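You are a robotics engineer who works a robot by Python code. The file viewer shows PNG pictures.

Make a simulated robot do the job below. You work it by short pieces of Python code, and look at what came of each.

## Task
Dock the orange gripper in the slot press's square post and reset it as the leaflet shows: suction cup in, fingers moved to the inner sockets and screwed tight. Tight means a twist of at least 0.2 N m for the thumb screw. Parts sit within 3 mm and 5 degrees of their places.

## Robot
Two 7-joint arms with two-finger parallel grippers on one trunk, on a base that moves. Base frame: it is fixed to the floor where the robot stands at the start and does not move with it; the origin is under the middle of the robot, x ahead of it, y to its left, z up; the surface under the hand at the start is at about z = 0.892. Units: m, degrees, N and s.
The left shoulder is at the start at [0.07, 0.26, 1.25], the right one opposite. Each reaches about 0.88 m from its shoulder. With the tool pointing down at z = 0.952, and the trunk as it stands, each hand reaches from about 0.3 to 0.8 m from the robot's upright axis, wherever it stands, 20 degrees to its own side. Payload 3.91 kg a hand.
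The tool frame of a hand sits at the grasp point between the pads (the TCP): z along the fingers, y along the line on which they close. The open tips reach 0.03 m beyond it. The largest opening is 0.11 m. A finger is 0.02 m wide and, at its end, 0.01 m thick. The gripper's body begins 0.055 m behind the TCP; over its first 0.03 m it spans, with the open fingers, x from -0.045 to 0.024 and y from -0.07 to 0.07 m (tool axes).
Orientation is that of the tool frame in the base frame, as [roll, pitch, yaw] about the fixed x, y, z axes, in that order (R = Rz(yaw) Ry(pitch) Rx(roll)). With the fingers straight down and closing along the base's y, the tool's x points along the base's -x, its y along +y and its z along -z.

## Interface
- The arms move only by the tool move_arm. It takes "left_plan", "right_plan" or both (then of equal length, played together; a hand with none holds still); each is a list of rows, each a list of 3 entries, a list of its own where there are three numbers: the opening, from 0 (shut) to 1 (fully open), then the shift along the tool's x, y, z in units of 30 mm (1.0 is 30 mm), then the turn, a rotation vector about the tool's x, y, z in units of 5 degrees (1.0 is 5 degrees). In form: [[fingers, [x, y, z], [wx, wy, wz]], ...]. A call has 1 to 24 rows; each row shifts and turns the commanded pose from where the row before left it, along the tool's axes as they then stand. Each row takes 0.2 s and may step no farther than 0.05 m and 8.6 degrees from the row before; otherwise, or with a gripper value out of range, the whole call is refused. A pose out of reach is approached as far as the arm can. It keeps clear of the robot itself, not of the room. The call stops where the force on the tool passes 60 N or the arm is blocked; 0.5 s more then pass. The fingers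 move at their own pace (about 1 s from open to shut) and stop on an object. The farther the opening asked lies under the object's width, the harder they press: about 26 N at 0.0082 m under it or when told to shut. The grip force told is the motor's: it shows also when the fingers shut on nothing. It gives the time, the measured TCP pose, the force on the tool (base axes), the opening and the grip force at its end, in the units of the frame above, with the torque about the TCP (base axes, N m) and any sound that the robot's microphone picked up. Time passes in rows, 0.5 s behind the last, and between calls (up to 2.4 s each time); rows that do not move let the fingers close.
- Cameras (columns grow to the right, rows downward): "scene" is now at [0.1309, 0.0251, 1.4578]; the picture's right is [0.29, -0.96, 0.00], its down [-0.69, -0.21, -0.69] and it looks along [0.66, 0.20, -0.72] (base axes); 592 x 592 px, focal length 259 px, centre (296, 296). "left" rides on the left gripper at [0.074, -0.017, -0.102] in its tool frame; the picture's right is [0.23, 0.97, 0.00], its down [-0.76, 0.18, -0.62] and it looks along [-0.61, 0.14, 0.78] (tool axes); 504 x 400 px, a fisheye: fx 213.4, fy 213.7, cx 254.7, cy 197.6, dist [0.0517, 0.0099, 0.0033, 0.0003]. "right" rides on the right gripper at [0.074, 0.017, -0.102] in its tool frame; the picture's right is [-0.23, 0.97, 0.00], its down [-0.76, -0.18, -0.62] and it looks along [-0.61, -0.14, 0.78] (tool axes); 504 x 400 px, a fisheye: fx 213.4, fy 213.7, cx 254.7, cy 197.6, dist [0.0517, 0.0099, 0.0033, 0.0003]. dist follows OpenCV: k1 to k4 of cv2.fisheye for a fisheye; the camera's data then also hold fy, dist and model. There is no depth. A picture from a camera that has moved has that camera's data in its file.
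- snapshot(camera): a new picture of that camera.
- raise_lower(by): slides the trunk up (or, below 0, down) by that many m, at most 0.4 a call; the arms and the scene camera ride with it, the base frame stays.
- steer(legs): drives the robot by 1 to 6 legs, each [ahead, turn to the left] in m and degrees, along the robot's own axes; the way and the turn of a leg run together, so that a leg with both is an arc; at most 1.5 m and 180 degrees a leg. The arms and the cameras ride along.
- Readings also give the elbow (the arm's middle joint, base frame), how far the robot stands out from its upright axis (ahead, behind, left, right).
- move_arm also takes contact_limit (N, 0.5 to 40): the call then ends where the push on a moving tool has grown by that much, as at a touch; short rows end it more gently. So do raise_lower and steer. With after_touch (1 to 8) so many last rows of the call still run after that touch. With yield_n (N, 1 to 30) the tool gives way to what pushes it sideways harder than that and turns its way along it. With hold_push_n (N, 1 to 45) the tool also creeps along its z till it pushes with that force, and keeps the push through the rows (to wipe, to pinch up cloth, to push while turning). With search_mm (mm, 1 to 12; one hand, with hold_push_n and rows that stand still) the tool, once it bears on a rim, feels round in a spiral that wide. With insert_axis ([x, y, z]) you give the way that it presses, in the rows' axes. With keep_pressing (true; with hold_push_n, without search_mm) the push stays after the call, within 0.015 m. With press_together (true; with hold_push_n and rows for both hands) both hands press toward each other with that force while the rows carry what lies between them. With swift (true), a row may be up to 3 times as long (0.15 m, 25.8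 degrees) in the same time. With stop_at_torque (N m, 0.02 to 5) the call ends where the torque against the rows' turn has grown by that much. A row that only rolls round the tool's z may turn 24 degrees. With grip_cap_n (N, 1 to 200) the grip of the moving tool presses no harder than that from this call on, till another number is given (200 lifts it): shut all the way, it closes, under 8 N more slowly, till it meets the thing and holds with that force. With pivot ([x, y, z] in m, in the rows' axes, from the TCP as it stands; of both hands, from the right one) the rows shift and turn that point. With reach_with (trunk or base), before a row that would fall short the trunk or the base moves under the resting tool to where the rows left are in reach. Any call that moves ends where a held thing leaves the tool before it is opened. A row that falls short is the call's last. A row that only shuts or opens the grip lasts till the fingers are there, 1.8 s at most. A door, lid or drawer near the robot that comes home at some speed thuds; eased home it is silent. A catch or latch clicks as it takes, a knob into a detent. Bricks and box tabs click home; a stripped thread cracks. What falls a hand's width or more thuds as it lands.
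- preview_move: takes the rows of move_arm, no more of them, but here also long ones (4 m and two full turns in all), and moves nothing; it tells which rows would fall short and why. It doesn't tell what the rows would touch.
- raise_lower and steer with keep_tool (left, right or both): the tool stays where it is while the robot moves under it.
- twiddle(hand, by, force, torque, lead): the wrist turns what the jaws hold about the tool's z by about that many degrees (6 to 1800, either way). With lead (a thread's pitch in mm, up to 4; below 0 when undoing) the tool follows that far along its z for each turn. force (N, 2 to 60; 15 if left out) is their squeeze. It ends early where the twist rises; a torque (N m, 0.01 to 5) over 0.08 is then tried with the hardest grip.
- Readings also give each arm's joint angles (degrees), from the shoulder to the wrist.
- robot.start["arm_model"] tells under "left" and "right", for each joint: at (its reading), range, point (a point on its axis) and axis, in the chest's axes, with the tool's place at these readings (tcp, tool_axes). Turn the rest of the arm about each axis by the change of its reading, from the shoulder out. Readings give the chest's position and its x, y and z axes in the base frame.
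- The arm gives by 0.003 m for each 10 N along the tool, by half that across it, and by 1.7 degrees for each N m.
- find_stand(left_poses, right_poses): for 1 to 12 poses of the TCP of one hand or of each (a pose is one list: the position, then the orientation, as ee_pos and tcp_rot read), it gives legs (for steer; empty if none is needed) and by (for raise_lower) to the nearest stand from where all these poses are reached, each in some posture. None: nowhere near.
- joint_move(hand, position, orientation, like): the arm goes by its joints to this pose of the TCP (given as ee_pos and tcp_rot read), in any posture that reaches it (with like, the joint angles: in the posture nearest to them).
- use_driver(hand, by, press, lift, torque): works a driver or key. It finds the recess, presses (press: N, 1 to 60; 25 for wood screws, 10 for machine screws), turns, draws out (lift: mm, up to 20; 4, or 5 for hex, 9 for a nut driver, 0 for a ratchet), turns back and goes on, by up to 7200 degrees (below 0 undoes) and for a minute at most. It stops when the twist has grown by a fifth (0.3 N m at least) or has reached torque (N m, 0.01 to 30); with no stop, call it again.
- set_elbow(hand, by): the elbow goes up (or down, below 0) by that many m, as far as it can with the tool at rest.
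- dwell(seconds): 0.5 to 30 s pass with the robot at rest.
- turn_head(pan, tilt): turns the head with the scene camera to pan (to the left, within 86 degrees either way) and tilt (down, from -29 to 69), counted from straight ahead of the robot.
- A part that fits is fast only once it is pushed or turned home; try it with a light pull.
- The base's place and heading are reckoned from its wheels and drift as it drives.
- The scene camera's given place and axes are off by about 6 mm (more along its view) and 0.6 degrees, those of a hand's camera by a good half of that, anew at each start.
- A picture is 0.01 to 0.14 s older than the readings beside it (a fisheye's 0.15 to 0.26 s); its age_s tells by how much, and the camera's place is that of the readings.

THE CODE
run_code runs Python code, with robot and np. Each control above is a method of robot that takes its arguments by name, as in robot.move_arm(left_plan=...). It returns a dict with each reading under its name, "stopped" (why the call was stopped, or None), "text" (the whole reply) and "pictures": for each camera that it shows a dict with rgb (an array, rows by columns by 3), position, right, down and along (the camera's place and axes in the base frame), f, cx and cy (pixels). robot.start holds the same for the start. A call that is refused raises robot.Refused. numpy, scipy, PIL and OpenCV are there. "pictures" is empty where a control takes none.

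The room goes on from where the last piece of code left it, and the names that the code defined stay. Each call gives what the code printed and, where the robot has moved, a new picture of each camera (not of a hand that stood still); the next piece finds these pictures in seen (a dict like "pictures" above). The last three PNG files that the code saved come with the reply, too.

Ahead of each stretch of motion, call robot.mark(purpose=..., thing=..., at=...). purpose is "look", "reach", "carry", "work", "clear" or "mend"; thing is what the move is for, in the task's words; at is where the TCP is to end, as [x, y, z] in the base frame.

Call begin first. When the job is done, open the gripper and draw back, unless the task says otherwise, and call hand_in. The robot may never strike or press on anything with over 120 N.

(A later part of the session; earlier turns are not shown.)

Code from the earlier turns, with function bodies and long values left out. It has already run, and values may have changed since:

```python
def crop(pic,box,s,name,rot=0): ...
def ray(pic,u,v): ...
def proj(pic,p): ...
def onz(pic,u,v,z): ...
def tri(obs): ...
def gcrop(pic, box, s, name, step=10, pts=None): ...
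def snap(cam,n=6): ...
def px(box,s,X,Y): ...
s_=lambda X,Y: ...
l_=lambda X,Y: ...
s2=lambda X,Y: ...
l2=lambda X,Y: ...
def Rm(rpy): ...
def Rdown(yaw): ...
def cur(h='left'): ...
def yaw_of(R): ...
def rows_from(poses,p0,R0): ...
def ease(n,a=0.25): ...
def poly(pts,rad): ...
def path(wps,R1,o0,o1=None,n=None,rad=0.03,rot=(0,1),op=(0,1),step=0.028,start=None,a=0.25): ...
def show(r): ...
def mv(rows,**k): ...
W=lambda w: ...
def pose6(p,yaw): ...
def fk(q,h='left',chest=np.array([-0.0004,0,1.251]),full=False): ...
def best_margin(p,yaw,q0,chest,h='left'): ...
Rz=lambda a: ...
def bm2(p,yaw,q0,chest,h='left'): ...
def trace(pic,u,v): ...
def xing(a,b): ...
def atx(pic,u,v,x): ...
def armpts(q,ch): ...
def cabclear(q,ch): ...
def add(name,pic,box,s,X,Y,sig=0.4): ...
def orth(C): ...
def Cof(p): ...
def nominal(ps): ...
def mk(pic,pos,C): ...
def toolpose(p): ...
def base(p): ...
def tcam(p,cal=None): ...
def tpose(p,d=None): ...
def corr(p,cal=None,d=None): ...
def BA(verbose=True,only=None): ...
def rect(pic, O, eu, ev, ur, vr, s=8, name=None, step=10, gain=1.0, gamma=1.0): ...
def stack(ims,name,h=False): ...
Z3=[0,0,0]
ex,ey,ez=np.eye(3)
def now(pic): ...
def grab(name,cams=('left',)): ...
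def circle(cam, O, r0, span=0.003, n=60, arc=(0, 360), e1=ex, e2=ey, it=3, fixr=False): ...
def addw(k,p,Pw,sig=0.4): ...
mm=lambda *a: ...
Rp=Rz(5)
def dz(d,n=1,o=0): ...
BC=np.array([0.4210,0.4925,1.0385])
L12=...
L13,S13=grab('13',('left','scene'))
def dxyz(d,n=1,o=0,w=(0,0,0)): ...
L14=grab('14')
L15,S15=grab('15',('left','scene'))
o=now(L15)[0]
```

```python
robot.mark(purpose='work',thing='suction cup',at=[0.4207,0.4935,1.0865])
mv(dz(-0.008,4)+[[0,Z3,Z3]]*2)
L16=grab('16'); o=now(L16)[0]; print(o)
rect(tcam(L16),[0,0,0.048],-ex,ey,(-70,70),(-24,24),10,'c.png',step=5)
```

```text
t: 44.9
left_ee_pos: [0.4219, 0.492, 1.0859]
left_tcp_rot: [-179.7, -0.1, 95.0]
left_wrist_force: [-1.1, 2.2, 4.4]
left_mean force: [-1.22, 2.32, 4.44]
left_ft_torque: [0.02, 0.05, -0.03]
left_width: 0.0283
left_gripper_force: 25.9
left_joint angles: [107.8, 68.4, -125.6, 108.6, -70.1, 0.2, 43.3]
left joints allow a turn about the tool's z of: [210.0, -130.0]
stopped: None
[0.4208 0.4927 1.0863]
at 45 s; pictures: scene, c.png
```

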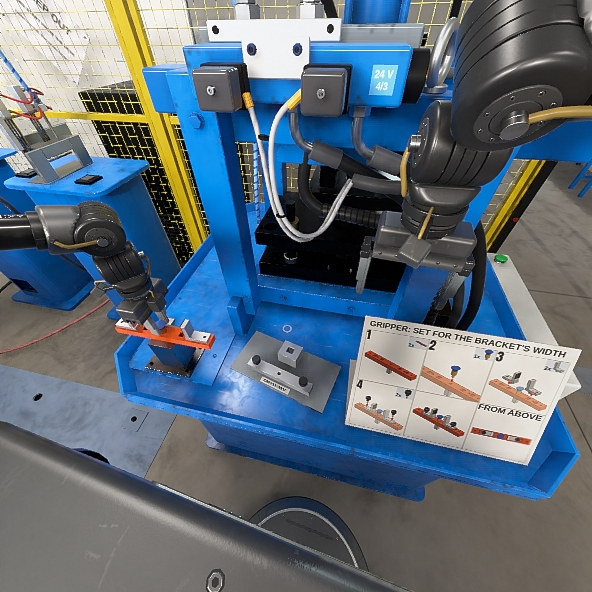

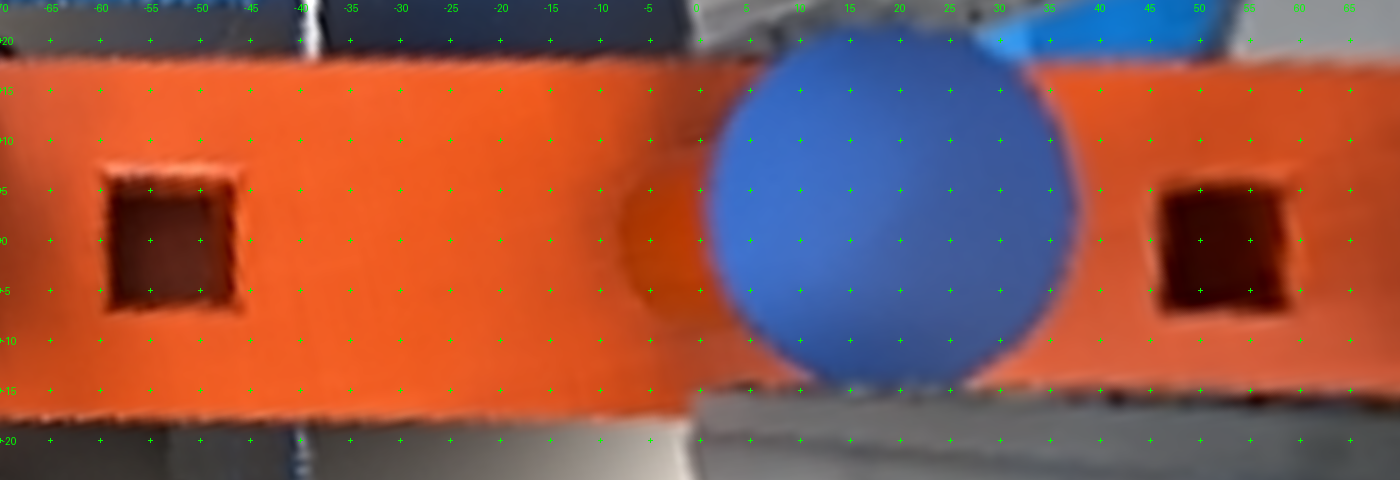

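```python
r=mv(dxyz((0.4,0,-3.6),2)+[[0,Z3,Z3]]*2)
L17=grab('17'); st=now(L17); print(st[0])
def barpt(s,z,t=0): return np.r_[(BC+Rp[:,1]*s/1000+Rp[:,0]*t/1000)[:2],z]
if r['left_mean force'][2]<-2 and st[0][2]<1.0885:
    tg=barpt(84,1.087)
    robot.mark(purpose='reach',thing='left finger',at=[float(x) for x in tg])
    rows=[[W(0.048),[0,0,1.2/30],Z3],[W(0.048),Z3,Z3]]+path([tg],Rdown(-85),W(0.048),n=6,start=st)
    mv(rows)
    L18,S18=grab('18',('left','scene')); o=now(L18)[0]; print(o)
    stack([rect(tcam(L18),[0,0,o[2]-1.0385-h],-ex,ey,(-70,70),(-24,24),10,step=5) for h in (0,0.010,0.056)],'c.png')
```

```text
t: 45.8
left_ee_pos: [0.4221, 0.4941, 1.0849]
left_tcp_rot: [-179.9, 0.3, 95.0]
left_wrist_force: [-0.5, -1.0, -5.3]
left_mean force: [-0.69, -0.74, -5.05]
left_ft_torque: [-0.09, 0.0, 0.0]
left_width: 0.0283
left_gripper_force: 26.1
left_joint angles: [107.9, 68.6, -125.5, 108.6, -70.1, 0.5, 43.1]
left joints allow a turn about the tool's z of: [210.0, -130.0]
stopped: None
[0.4214 0.4944 1.0855]
t: 47.9
left_ee_pos: [0.4133, 0.5747, 1.0909]
left_tcp_rot: [179.7, -0.2, 95.0]
left_wrist_force: [0.0, -0.3, -0.5]
left_ft_torque: [0.05, 0.04, 0.0]
left_width: 0.0484
left_gripper_force: 0.0
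left_joint angles: [109.2, 75.0, -125.1, 97.4, -72.9, 2.6, 26.3]
left joints allow a turn about the tool's z of: [200.0, -140.0]
stopped: None
[0.4129 0.5753 1.0908]
at 48 s; pictures: scene, left, c.png
```

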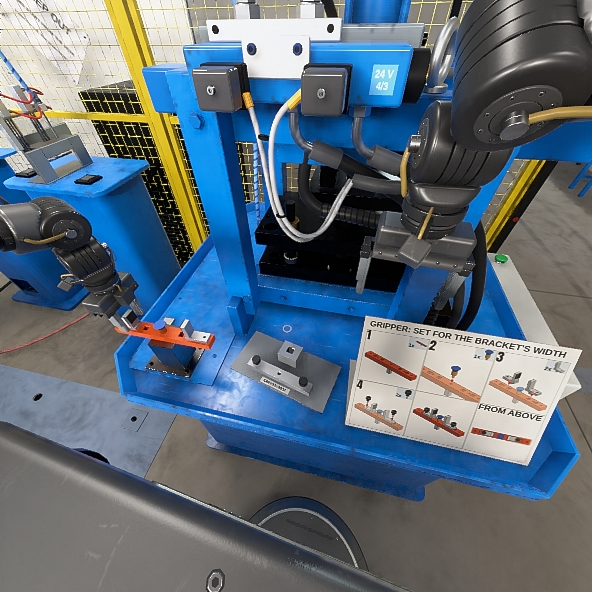

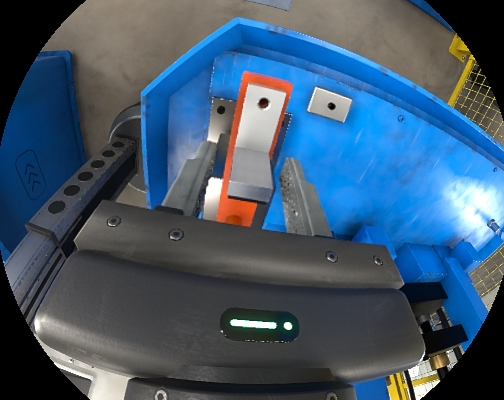

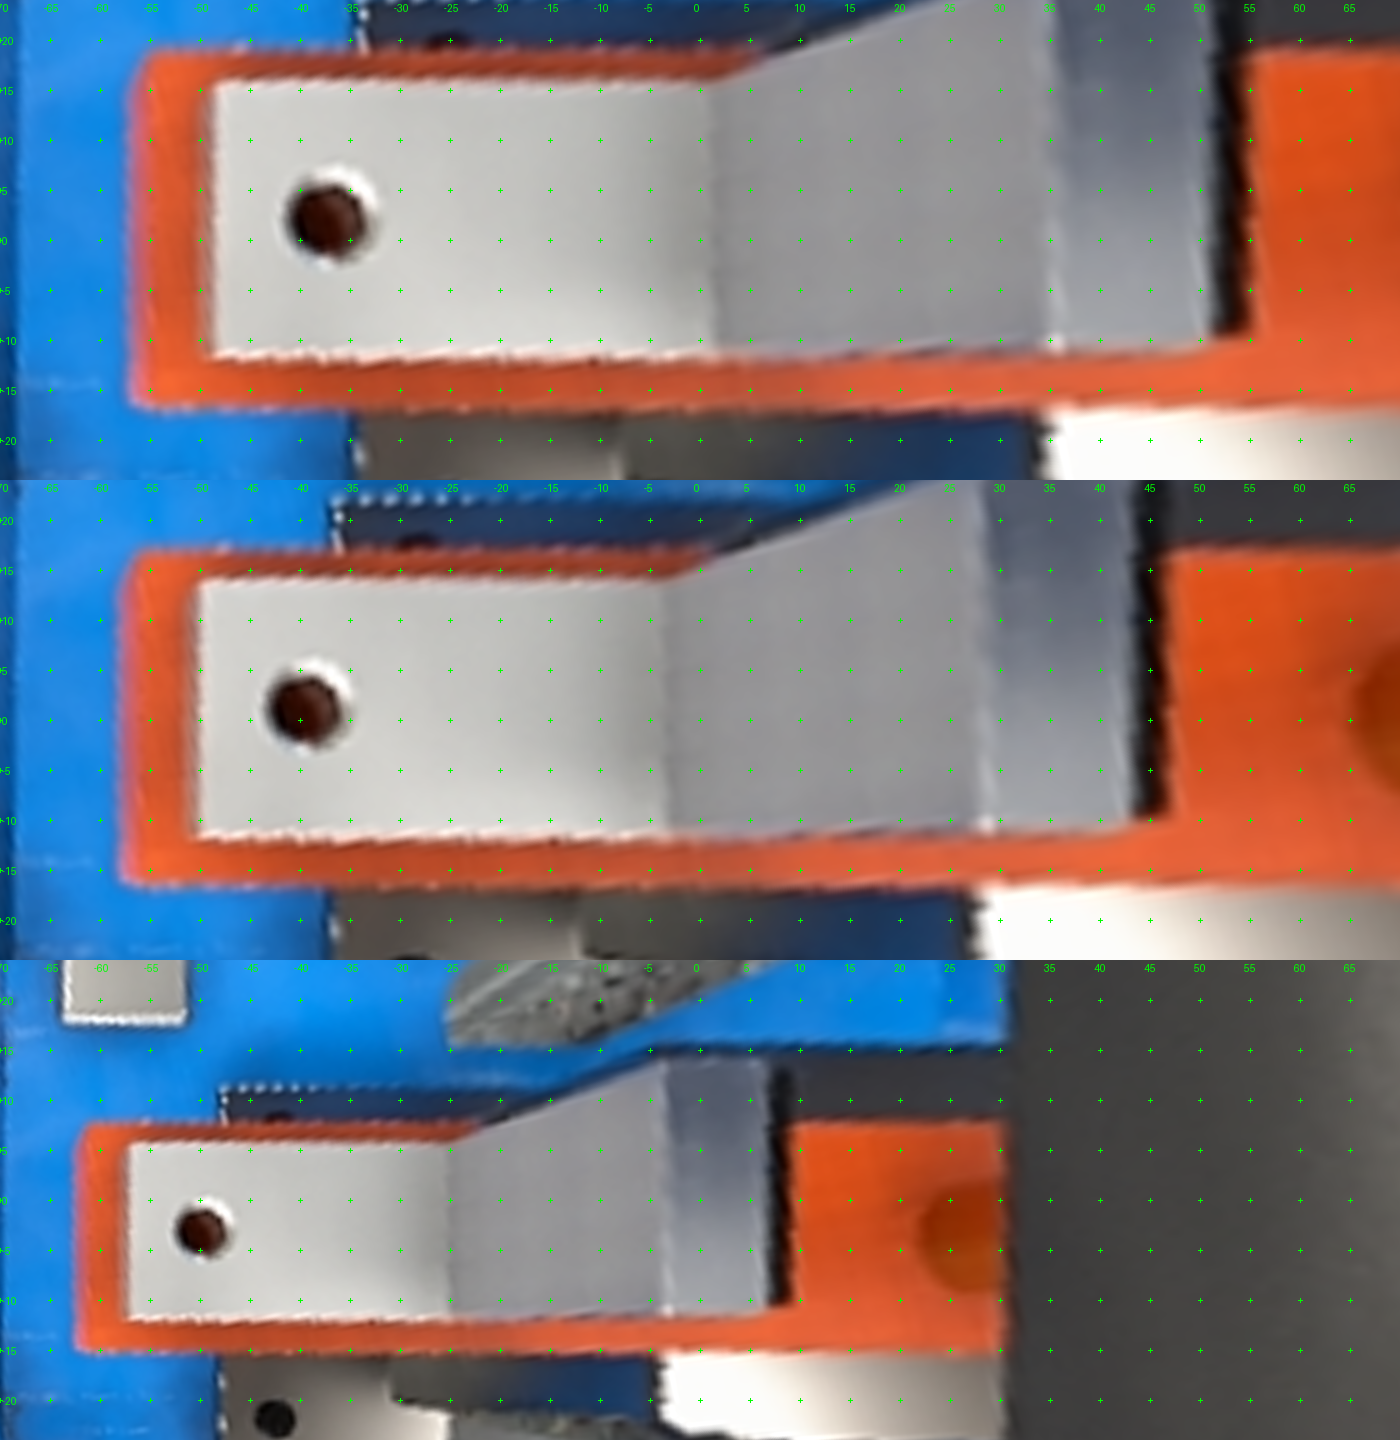

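```python
robot.mark(purpose='reach',thing='left finger',at=[0.414,0.5753,1.088])
mv(dxyz((0,1.0,3),2,W(0.045))+[[0,Z3,Z3]])
L19=grab('19'); o=now(L19)[0]; print(o)
stack([rect(tcam(L19),[0,0,o[2]-1.0385-h],-ex,ey,(-70,70),(-24,24),10,step=5) for h in (0,0.010)],'c.png')
```

```text
t: 49.0
left_ee_pos: [0.4141, 0.5754, 1.0863]
left_tcp_rot: [179.8, -0.2, 95.0]
left_wrist_force: [0.0, -0.4, -0.1]
left_ft_torque: [0.03, 0.01, -0.03]
left_width: 0.0255
left_gripper_force: 26.0
left_joint angles: [108.5, 74.8, -125.1, 96.9, -72.3, 2.5, 26.1]
left joints allow a turn about the tool's z of: [200.0, -140.0]
stopped: None
[0.4138 0.5761 1.0867]
at 49 s; pictures: scene, left, c.png
```

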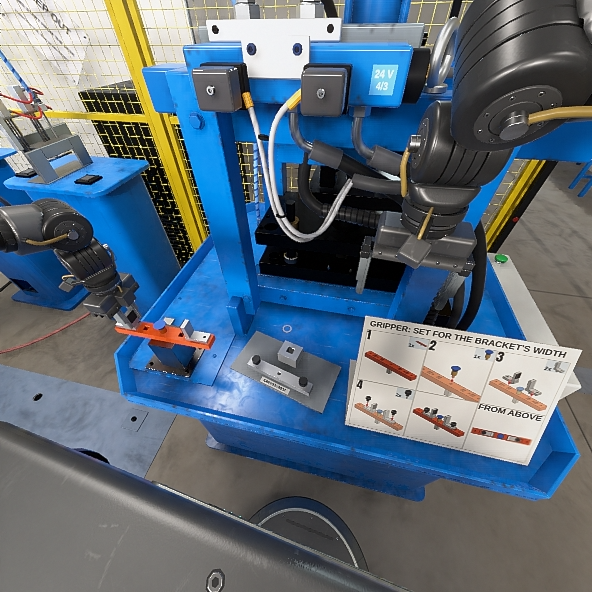

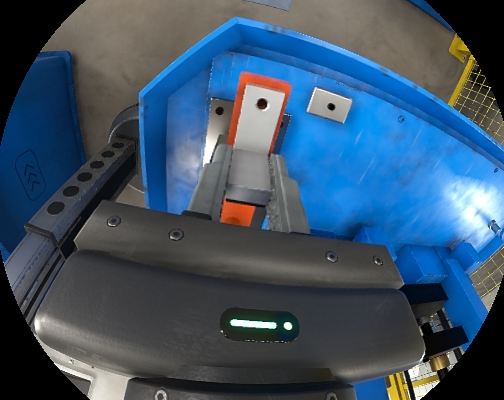

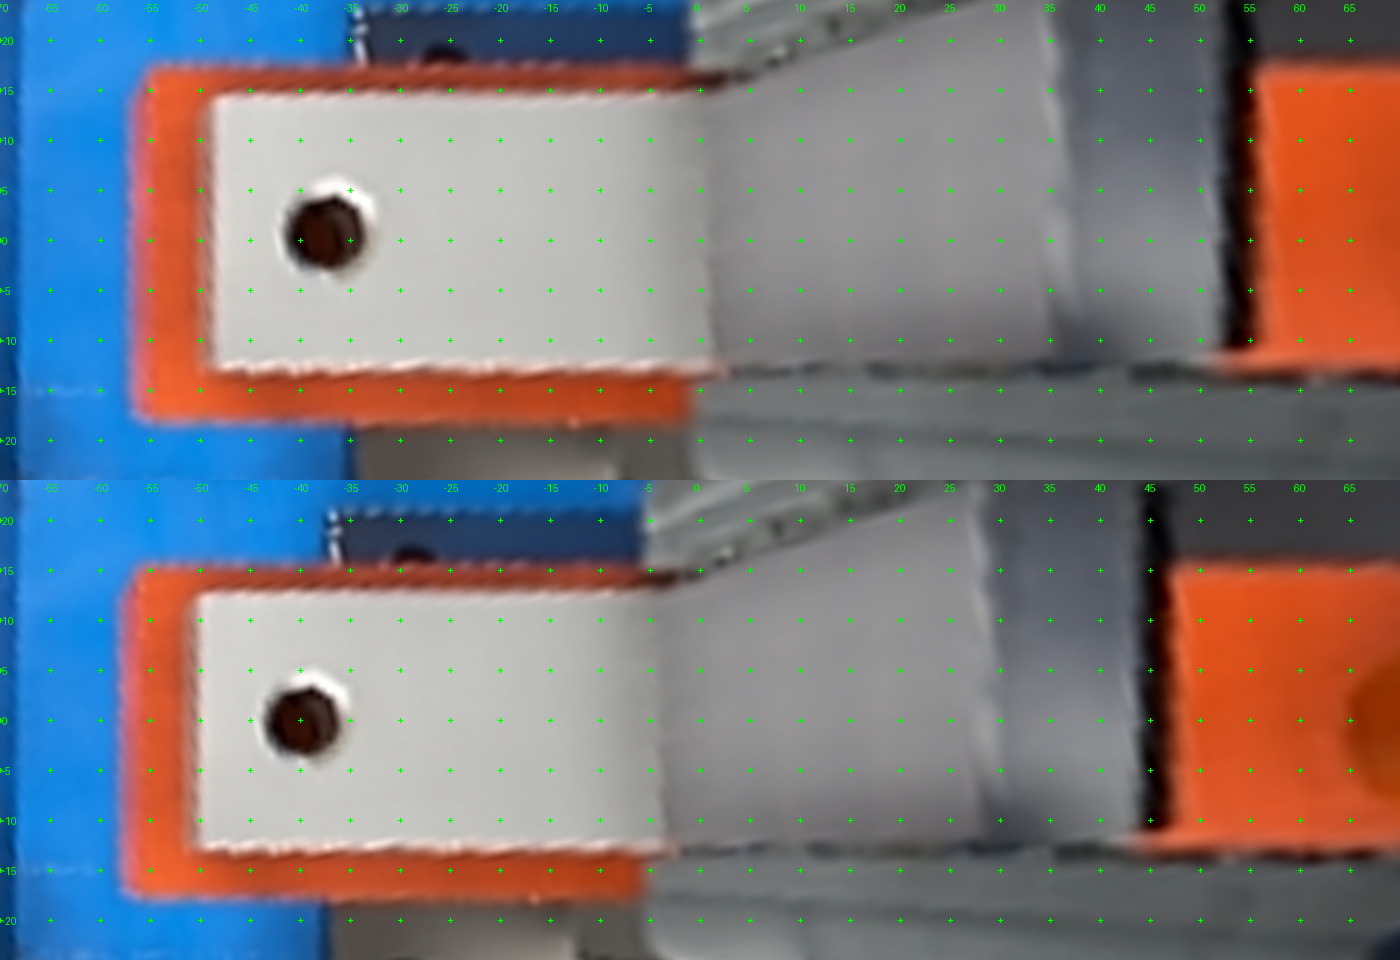

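```python
st=now(L19); p=st[0]
robot.mark(purpose='carry',thing='left finger',at=[float(x) for x in p-0.042*Rp[:,1]])
rows=path([p+[0,0,0.024],p+[0,0,0.023]-0.042*Rp[:,1]],None,0,n=9,rad=0.007,start=st)
mv(rows,contact_limit=6)
L20,S20=grab('20',('left','scene')); o=now(L20)[0]; print(o)
stack([rect(tcam(L20),[0,0,z],-ex,ey,(-105,35),(-24,24),10,step=5) for z in (o[2]-1.0385,0.0382)],'c.png')
gcrop(S20,(100,280,210,360),10,'b.png')
```

```text
t: 52.1
left_ee_pos: [0.4174, 0.5345, 1.1103]
left_tcp_rot: [179.8, -0.2, 95.0]
left_wrist_force: [0.4, 0.1, -1.2]
left_ft_torque: [-0.05, 0.01, 0.02]
left_width: 0.0255
left_gripper_force: 26.1
left_joint angles: [109.8, 73.0, -121.7, 104.6, -76.2, 2.1, 35.2]
left joints allow a turn about the tool's z of: [210.0, -130.0]
stopped: None
[0.4168 0.5346 1.11  ]
at 52 s; pictures: scene, left, c.png, b.png
```

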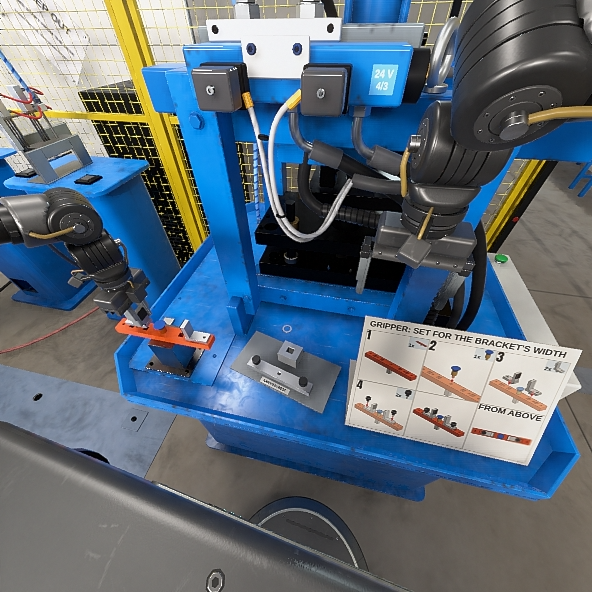

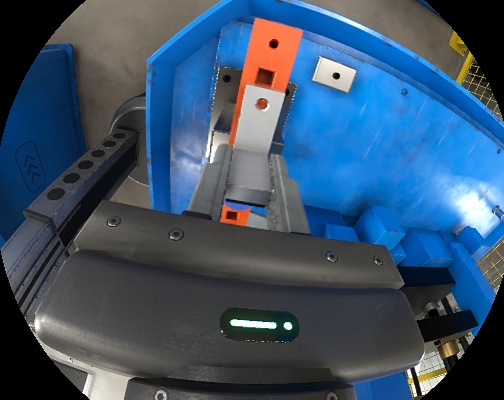

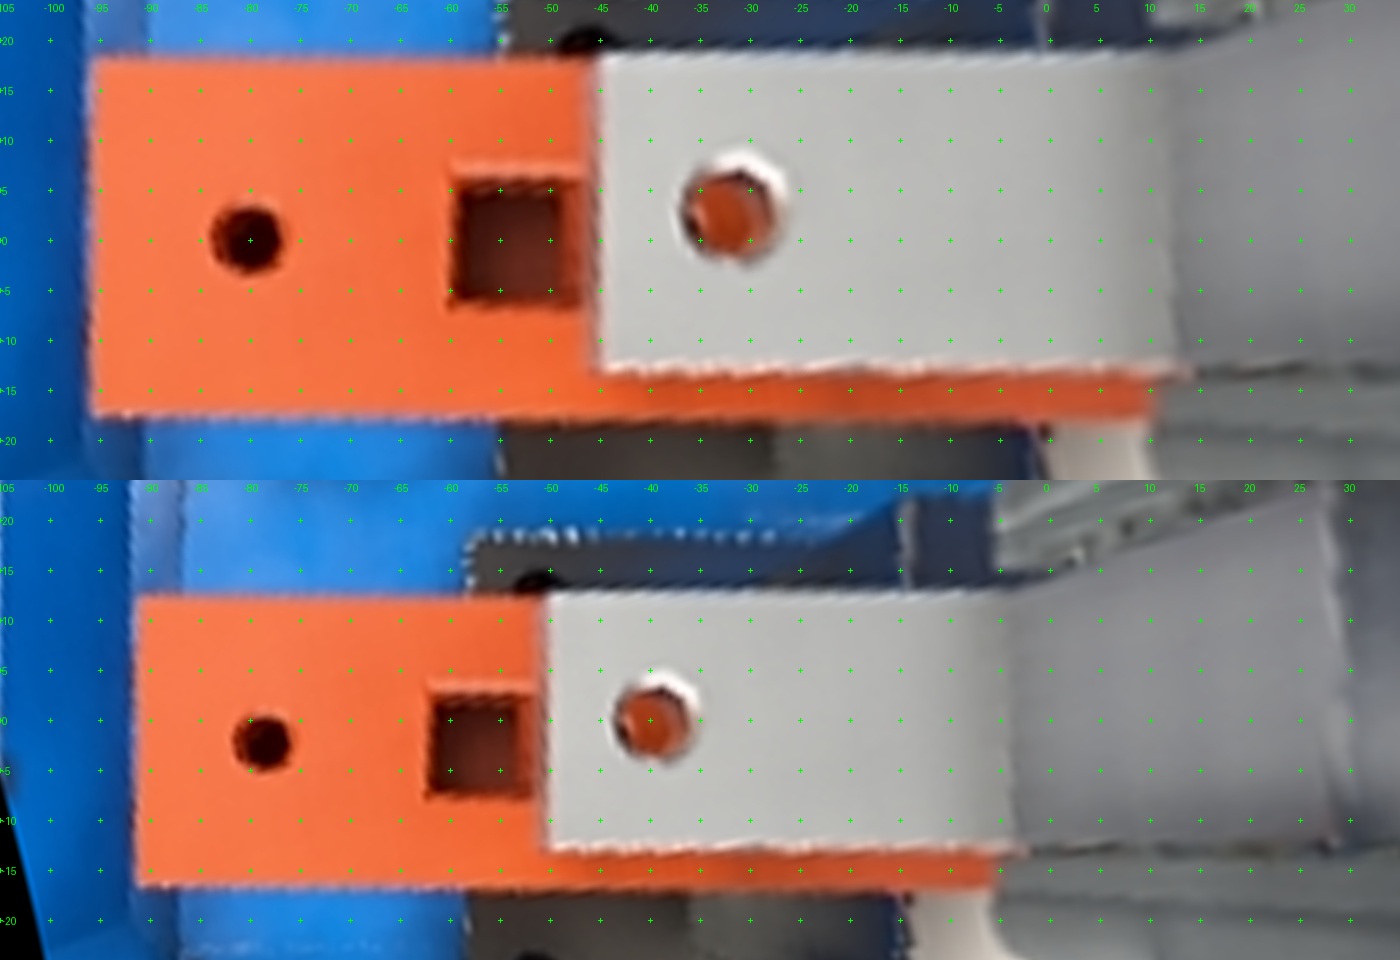

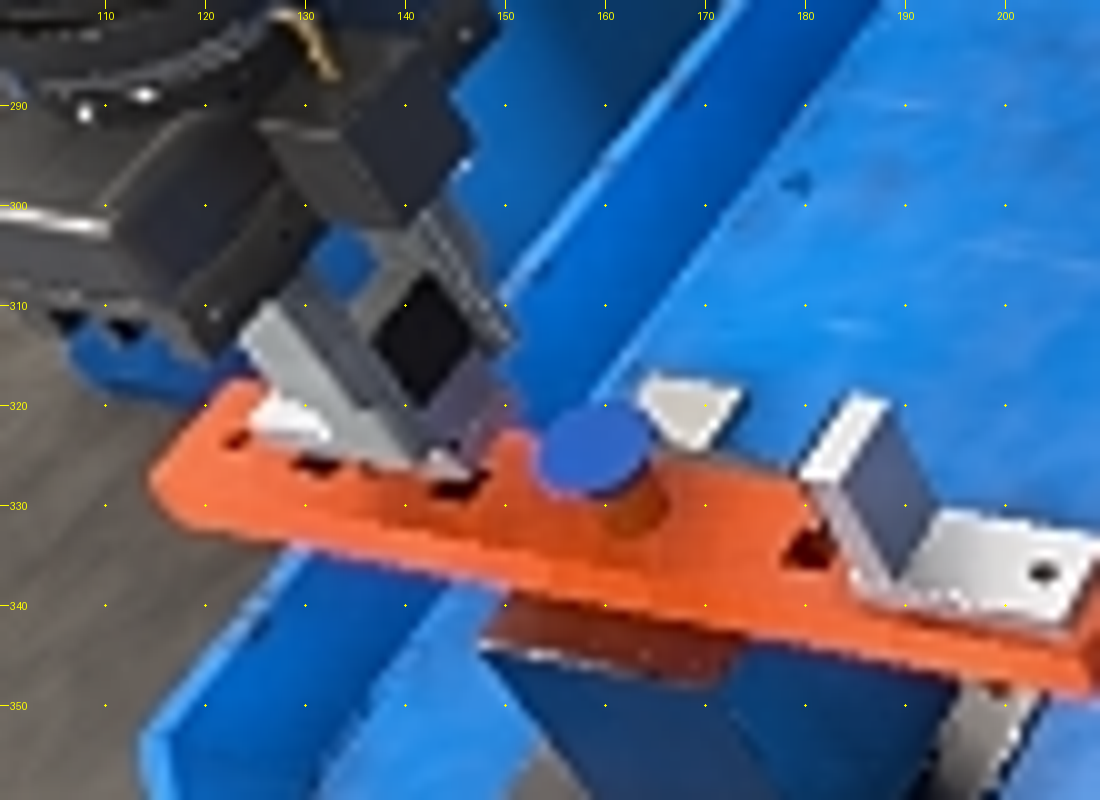

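```python
robot.mark(purpose='carry',thing='left finger',at=[0.417,0.5337,1.0867])
mv(dxyz((-0.9,0.1,4),2)+dxyz((0,0,22.5),9),contact_limit=6)
L21,S21=grab('21',('left','scene')); o=now(L21)[0]; print(o)
stack([rect(tcam(L21),[0,0,z],-ex,ey,(-105,35),(-24,24),10,step=5) for z in (o[2]-1.0385,0.0382)],'c.png')
gcrop(S21,(100,280,210,360),10,'b.png')
```

```text
t: 54.8
left_ee_pos: [0.417, 0.533, 1.0867]
left_tcp_rot: [179.8, -0.3, 95.0]
left_wrist_force: [-0.3, 1.8, -2.0]
left_ft_torque: [0.1, 0.01, -0.01]
left_width: 0.0255
left_gripper_force: 26.1
left_joint angles: [108.2, 72.0, -125.0, 103.8, -71.6, 1.0, 35.3]
left joints allow a turn about the tool's z of: [210.0, -130.0]
stopped in row 11 (left hand): the force on the tool changed by as much as was asked; the commanded pose now lies on the row's line, as far along as the tool got
stopped: stopped in row 11 (left hand): the force on the tool changed by as much as was asked; the commanded pose now lies on the row's line, as far along as the tool got
[0.4171 0.5333 1.0866]
at 55 s; pictures: scene, left, c.png, b.png
```

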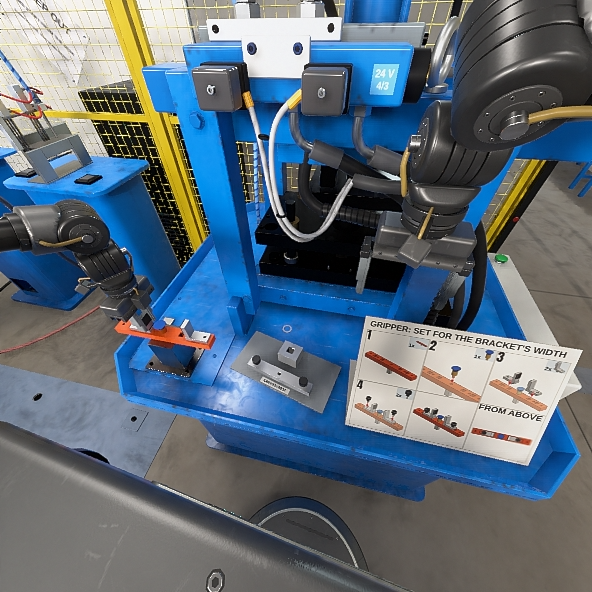

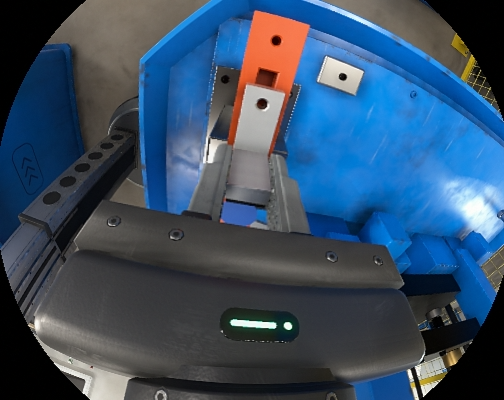

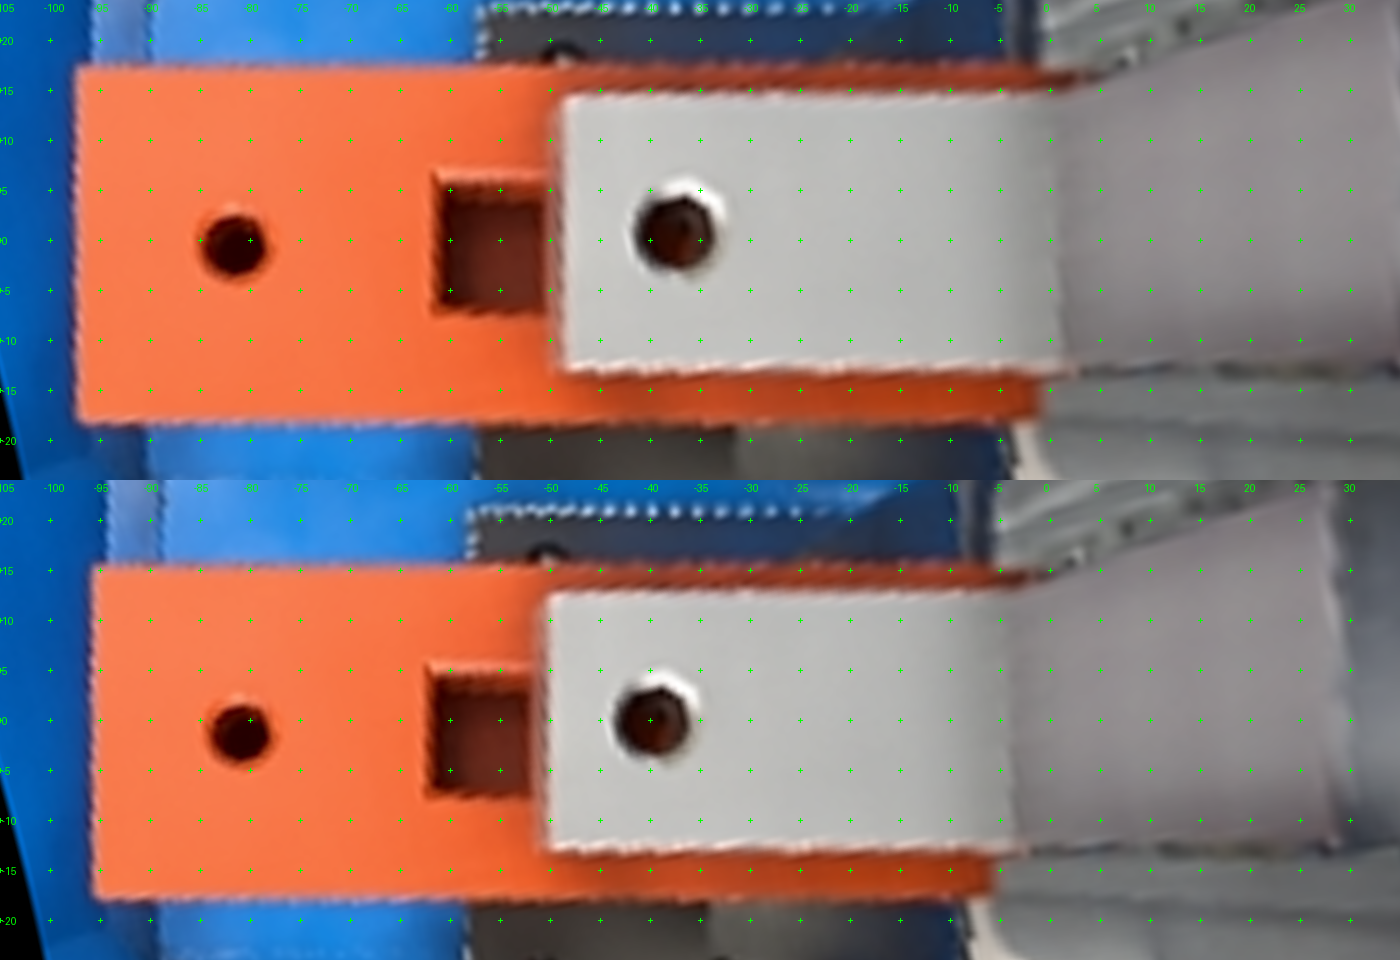

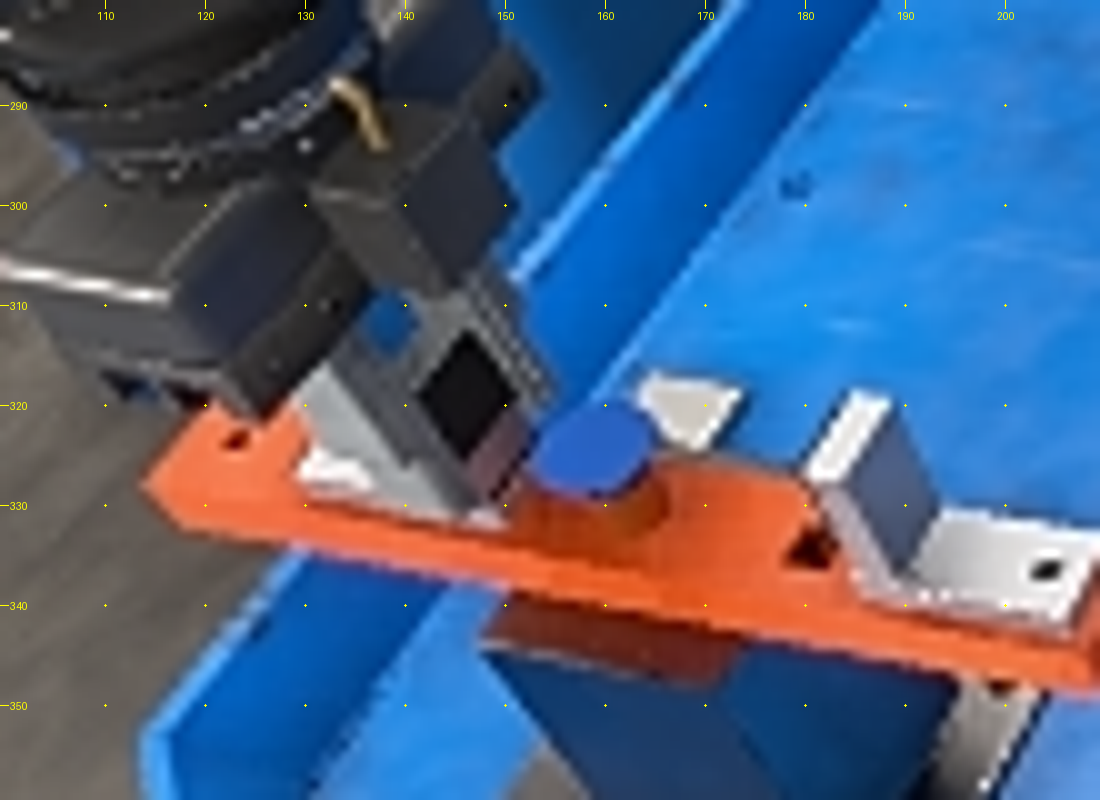

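```python
st=now(L21); tg=barpt(-83,1.087)
robot.mark(purpose='clear',thing='left finger',at=[0.4171,0.5333,1.0866])
mv([[0,[0.3/30,0,1.2/30],Z3],[W(0.05),Z3,Z3]])
robot.mark(purpose='reach',thing='right finger',at=[float(x) for x in tg])
mv(path([tg],Rdown(-85),W(0.05),n=7,start=(st[0]+[0,0,-0.0006],st[1])))
L22,S22=grab('22',('left','scene')); o=now(L22)[0]; print(o)
stack([rect(tcam(L22),[0,0,o[2]-1.0385-h],-ex,ey,(-70,70),(-24,24),10,step=5) for h in (0,0.056)],'c.png')
gcrop(S22,(100,280,220,360),10,'b.png')
```

```text
t: 55.7
left_ee_pos: [0.4175, 0.5323, 1.0855]
left_tcp_rot: [179.8, -0.3, 95.0]
left_wrist_force: [-0.1, 0.8, -0.1]
left_ft_torque: [0.03, -0.04, 0.0]
left_width: 0.0503
left_gripper_force: 0.1
left_joint angles: [108.0, 72.0, -125.1, 103.6, -71.3, 0.9, 35.1]
left joints allow a turn about the tool's z of: [210.0, -130.0]
stopped: None
t: 57.6
left_ee_pos: [0.4278, 0.4092, 1.0858]
left_tcp_rot: [179.8, 0.1, 95.0]
left_wrist_force: [0.4, 0.1, 0.8]
left_ft_torque: [-0.01, 0.03, 0.01]
left_width: 0.0503
left_gripper_force: 0.1
left_joint angles: [104.1, 59.5, -121.6, 116.8, -69.3, -2.4, 60.0]
left joints allow a turn about the tool's z of: [230.0, -110.0]
stopped: None
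[0.4281 0.4091 1.0867]
at 58 s; pictures: scene, left, c.png, b.png
```

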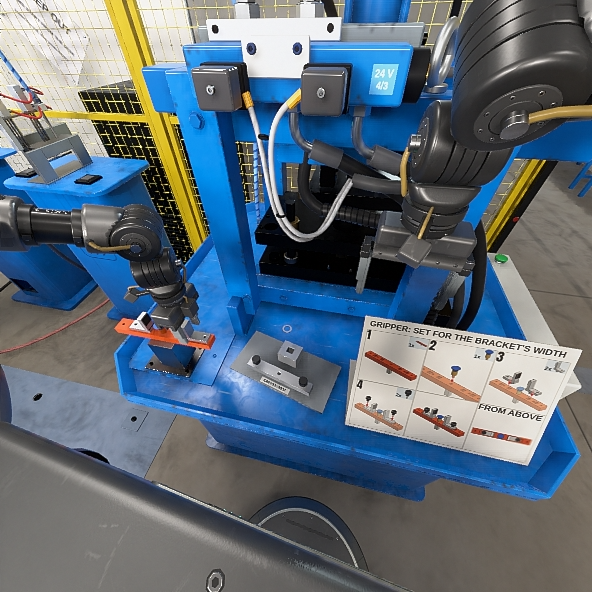

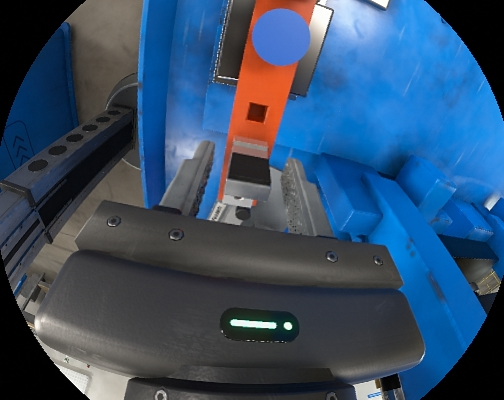

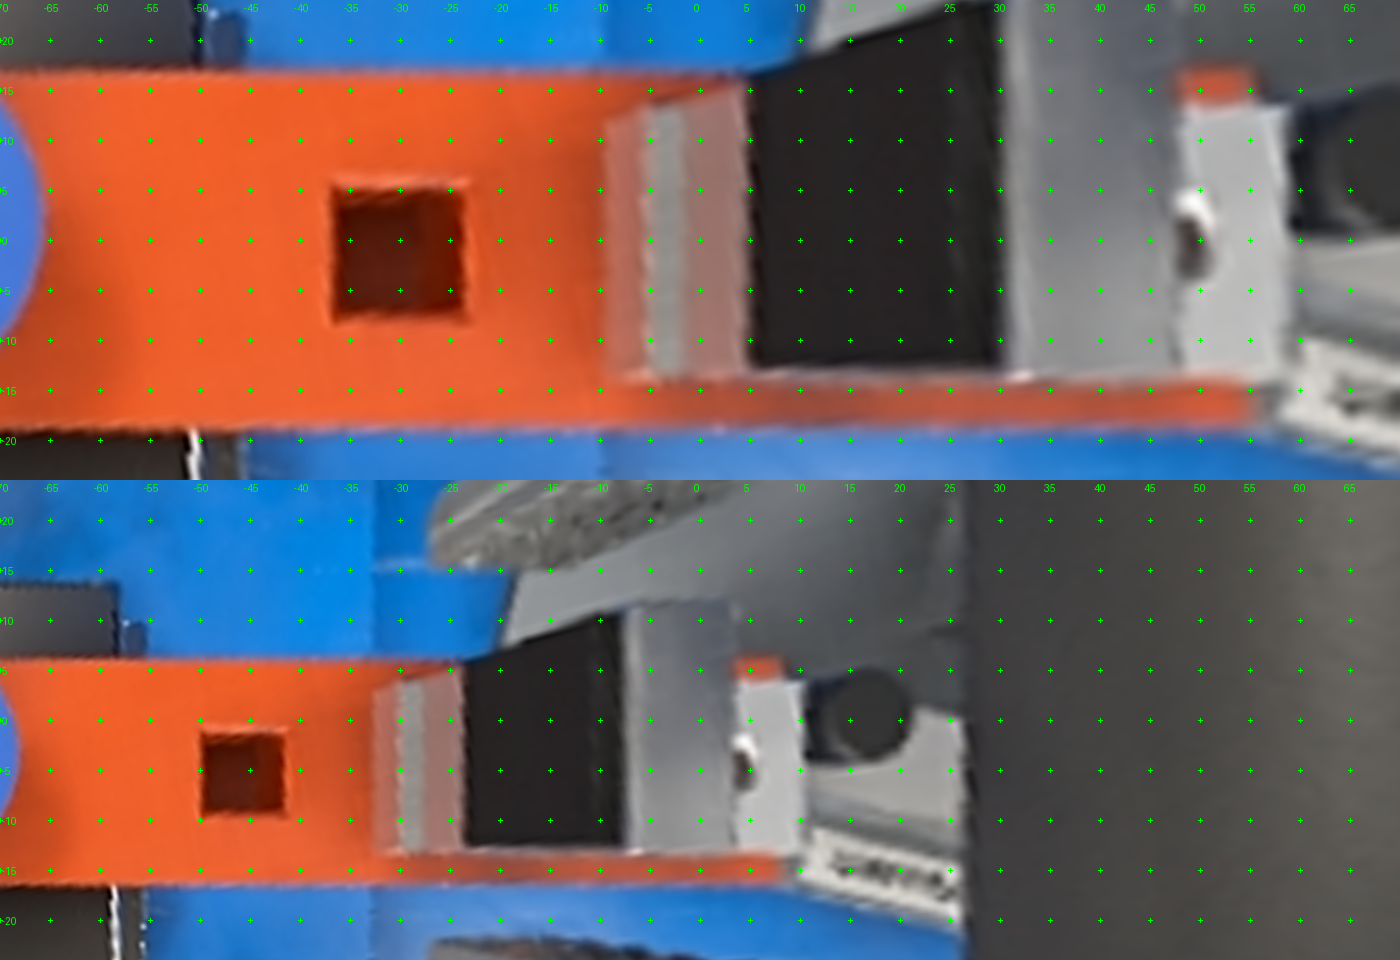

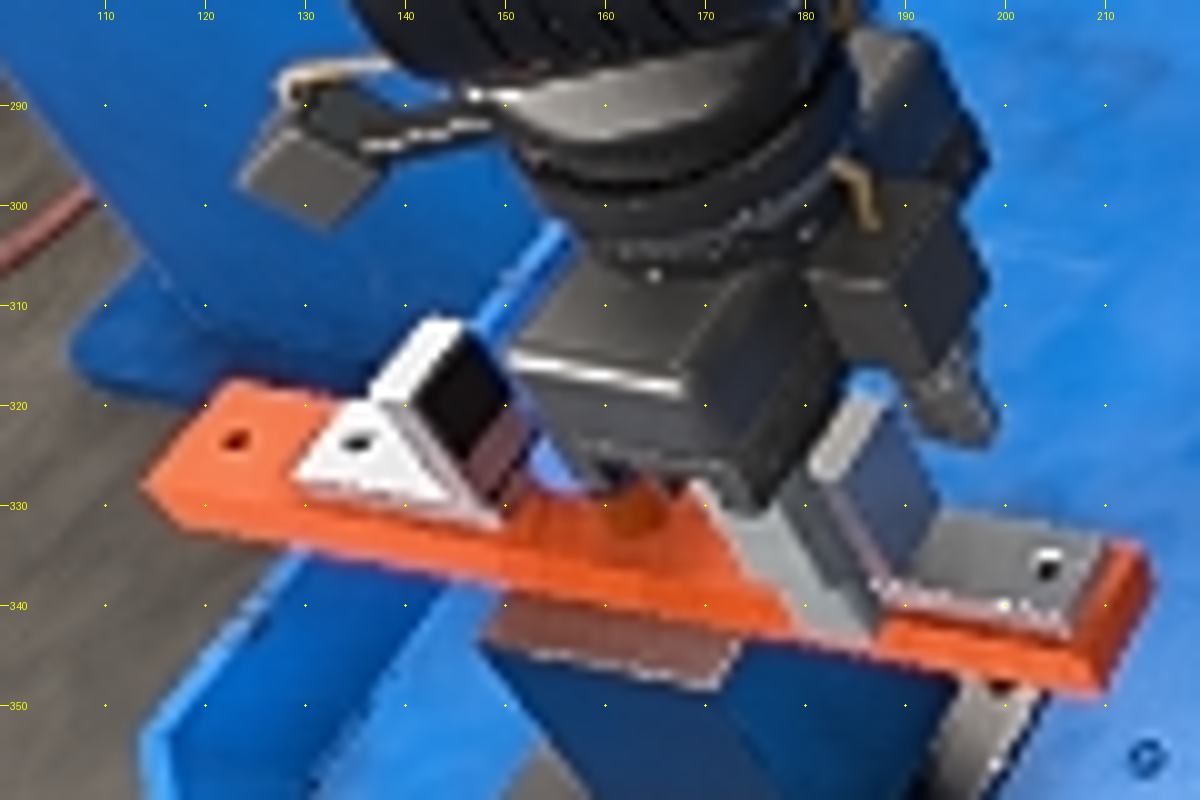

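```python
robot.mark(purpose='reach',thing='right finger',at=[0.4274,0.4091,1.0867])
r=mv(dxyz((0,-0.7,0),1,W(0.044))+[[0,Z3,Z3]])
L23=grab('23'); st=now(L23); p=st[0]; print(p)
if 0.024<r['left_width']<0.027:
    robot.mark(purpose='carry',thing='right finger',at=[float(x) for x in p+0.042*Rp[:,1]])
    mv(path([p+[0,0,0.022],p+[0,0,0.021]+0.042*Rp[:,1]],None,0,n=9,rad=0.007,start=st),contact_limit=6)
    L24,S24=grab('24',('left','scene')); o=now(L24)[0]; print(o)
    stack([rect(tcam(q),[0,0,now(q)[0][2]-1.0385],-ex,ey,(-105,35),(-24,24),10,step=5) for q in (L23,L24)],'c.png')
    for q in (L22,L23,L24):
        oo,RR=now(q); print(circle(tcam(q),RR.T@(BC+[0,0,0.030]-oo),0.015,0.004))
```

```text
t: 58.5
left_ee_pos: [0.427, 0.4085, 1.0862]
left_tcp_rot: [179.8, 0.2, 95.0]
left_wrist_force: [-0.4, -0.2, 1.1]
left_ft_torque: [-0.02, -0.01, 0.0]
left_width: 0.0255
left_gripper_force: 25.9
left_joint angles: [104.0, 59.6, -121.6, 116.8, -69.2, -2.4, 59.8]
left joints allow a turn about the tool's z of: [230.0, -110.0]
stopped: None
[0.4273 0.4091 1.0857]
t: 61.6
left_ee_pos: [0.423, 0.4512, 1.1075]
left_tcp_rot: [179.8, 0.2, 95.0]
left_wrist_force: [0.4, 0.0, -1.6]
left_ft_torque: [0.0, 0.01, 0.0]
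left_width: 0.0257
left_gripper_force: 25.5
left_joint angles: [107.7, 65.4, -120.7, 114.6, -73.5, 0.5, 52.3]
left joints allow a turn about the tool's z of: [220.0, -120.0]
stopped: None
[0.4234 0.4517 1.1076]
(array([ 0.0819, -0.0009,  0.018 ]), np.float64(0.0149878342112996), np.float64(0.06156234468452748))
(array([0.0827, 0.0001, 0.0169]), np.float64(0.015036670222650875), np.float64(0.06193015184519535))
(array([0.041 , 0.0005, 0.039 ]), np.float64(0.014950964724867443), np.float64(0.06049391397829851))
at 62 s; pictures: scene, left, c.png
```

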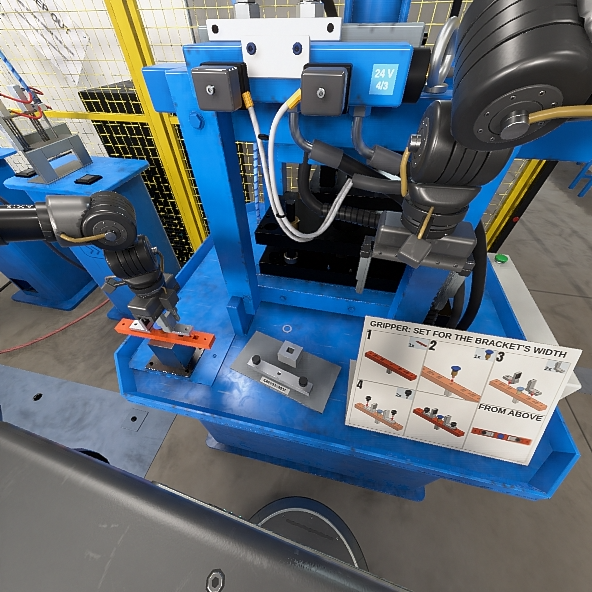

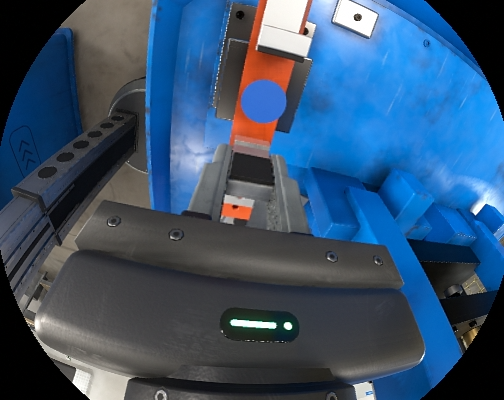

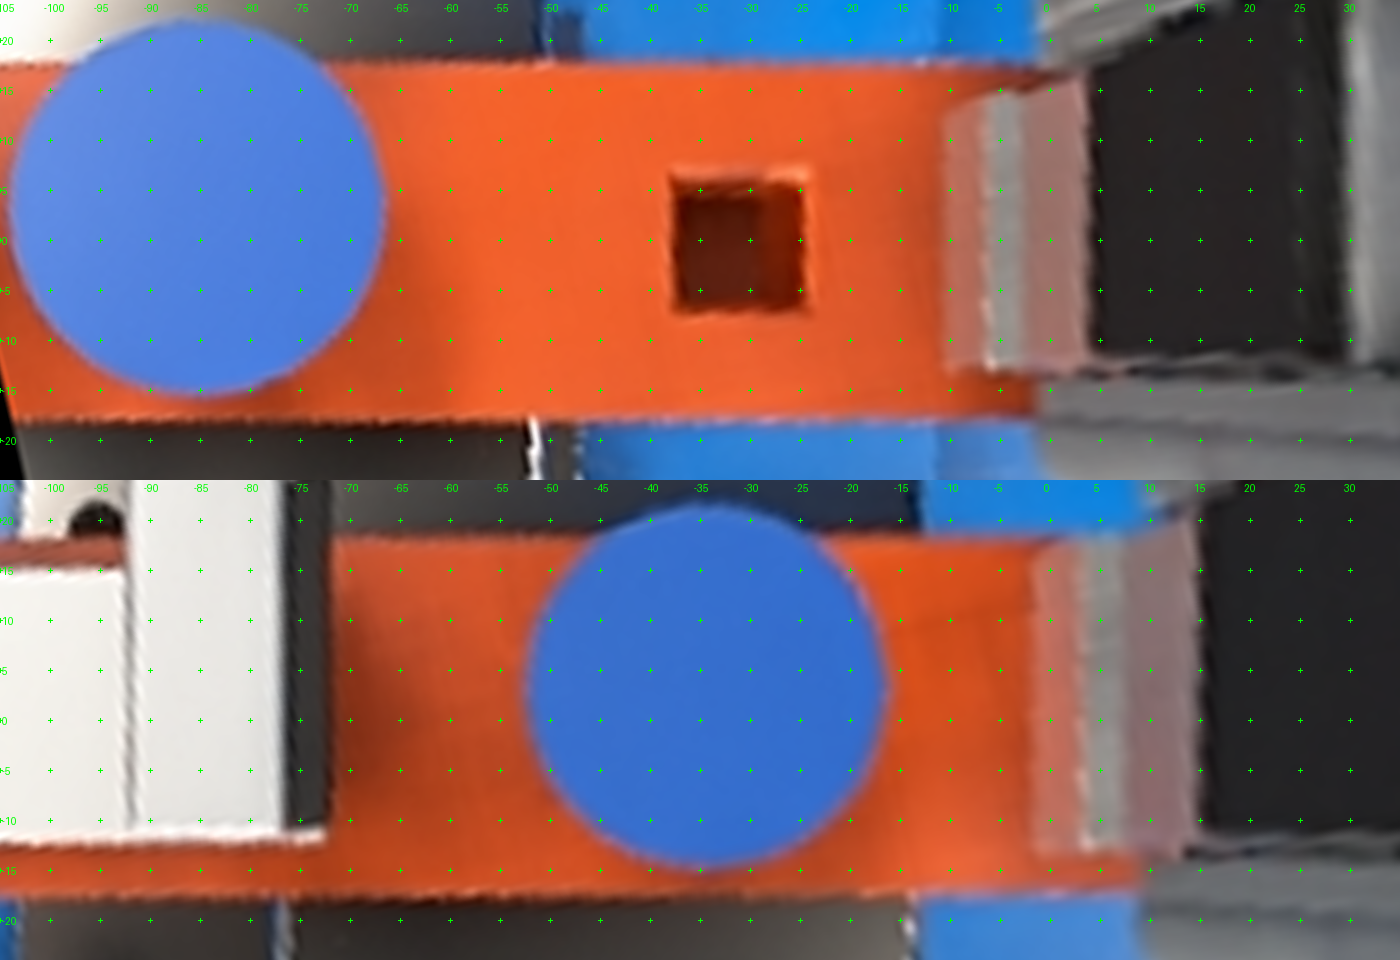

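```python
robot.mark(purpose='carry',thing='right finger',at=[0.4237,0.4515,1.086])
mv(dxyz((0.3,0.3,4),2)+dxyz((0,0,21),8),contact_limit=6)
L25,S25=grab('25',('left','scene')); o,RR=now(L25); print(o)
print(circle(tcam(L25),RR.T@(BC+[0,0,0.030]-o),0.015,0.004))
stack([rect(tcam(q),[0,0,0.0475],-ex,ey,(-105,35),(-24,24),10,step=5) for q in (L23,L25)],'c.png')
gcrop(S25,(100,280,220,360),10,'b.png')
```

```text
t: 64.4
left_ee_pos: [0.4244, 0.4509, 1.0851]
left_tcp_rot: [179.8, 0.2, 95.0]
left_wrist_force: [0.6, 1.2, -0.7]
left_ft_torque: [0.0, -0.03, -0.04]
left_width: 0.0257
left_gripper_force: 26.1
left_joint angles: [105.2, 64.7, -122.7, 113.3, -69.9, -1.4, 51.5]
left joints allow a turn about the tool's z of: [220.0, -120.0]
stopped in row 10 (left hand): the force on the tool changed by as much as was asked; the commanded pose now lies on the row's line, as far along as the tool got
stopped: stopped in row 10 (left hand): the force on the tool changed by as much as was asked; the commanded pose now lies on the row's line, as far along as the tool got
[0.4236 0.4513 1.0857]
(array([0.0404, 0.0002, 0.0171]), np.float64(0.01504029174841058), np.float64(0.05725173489860058))
at 64 s; pictures: scene, left, c.png, b.png
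```

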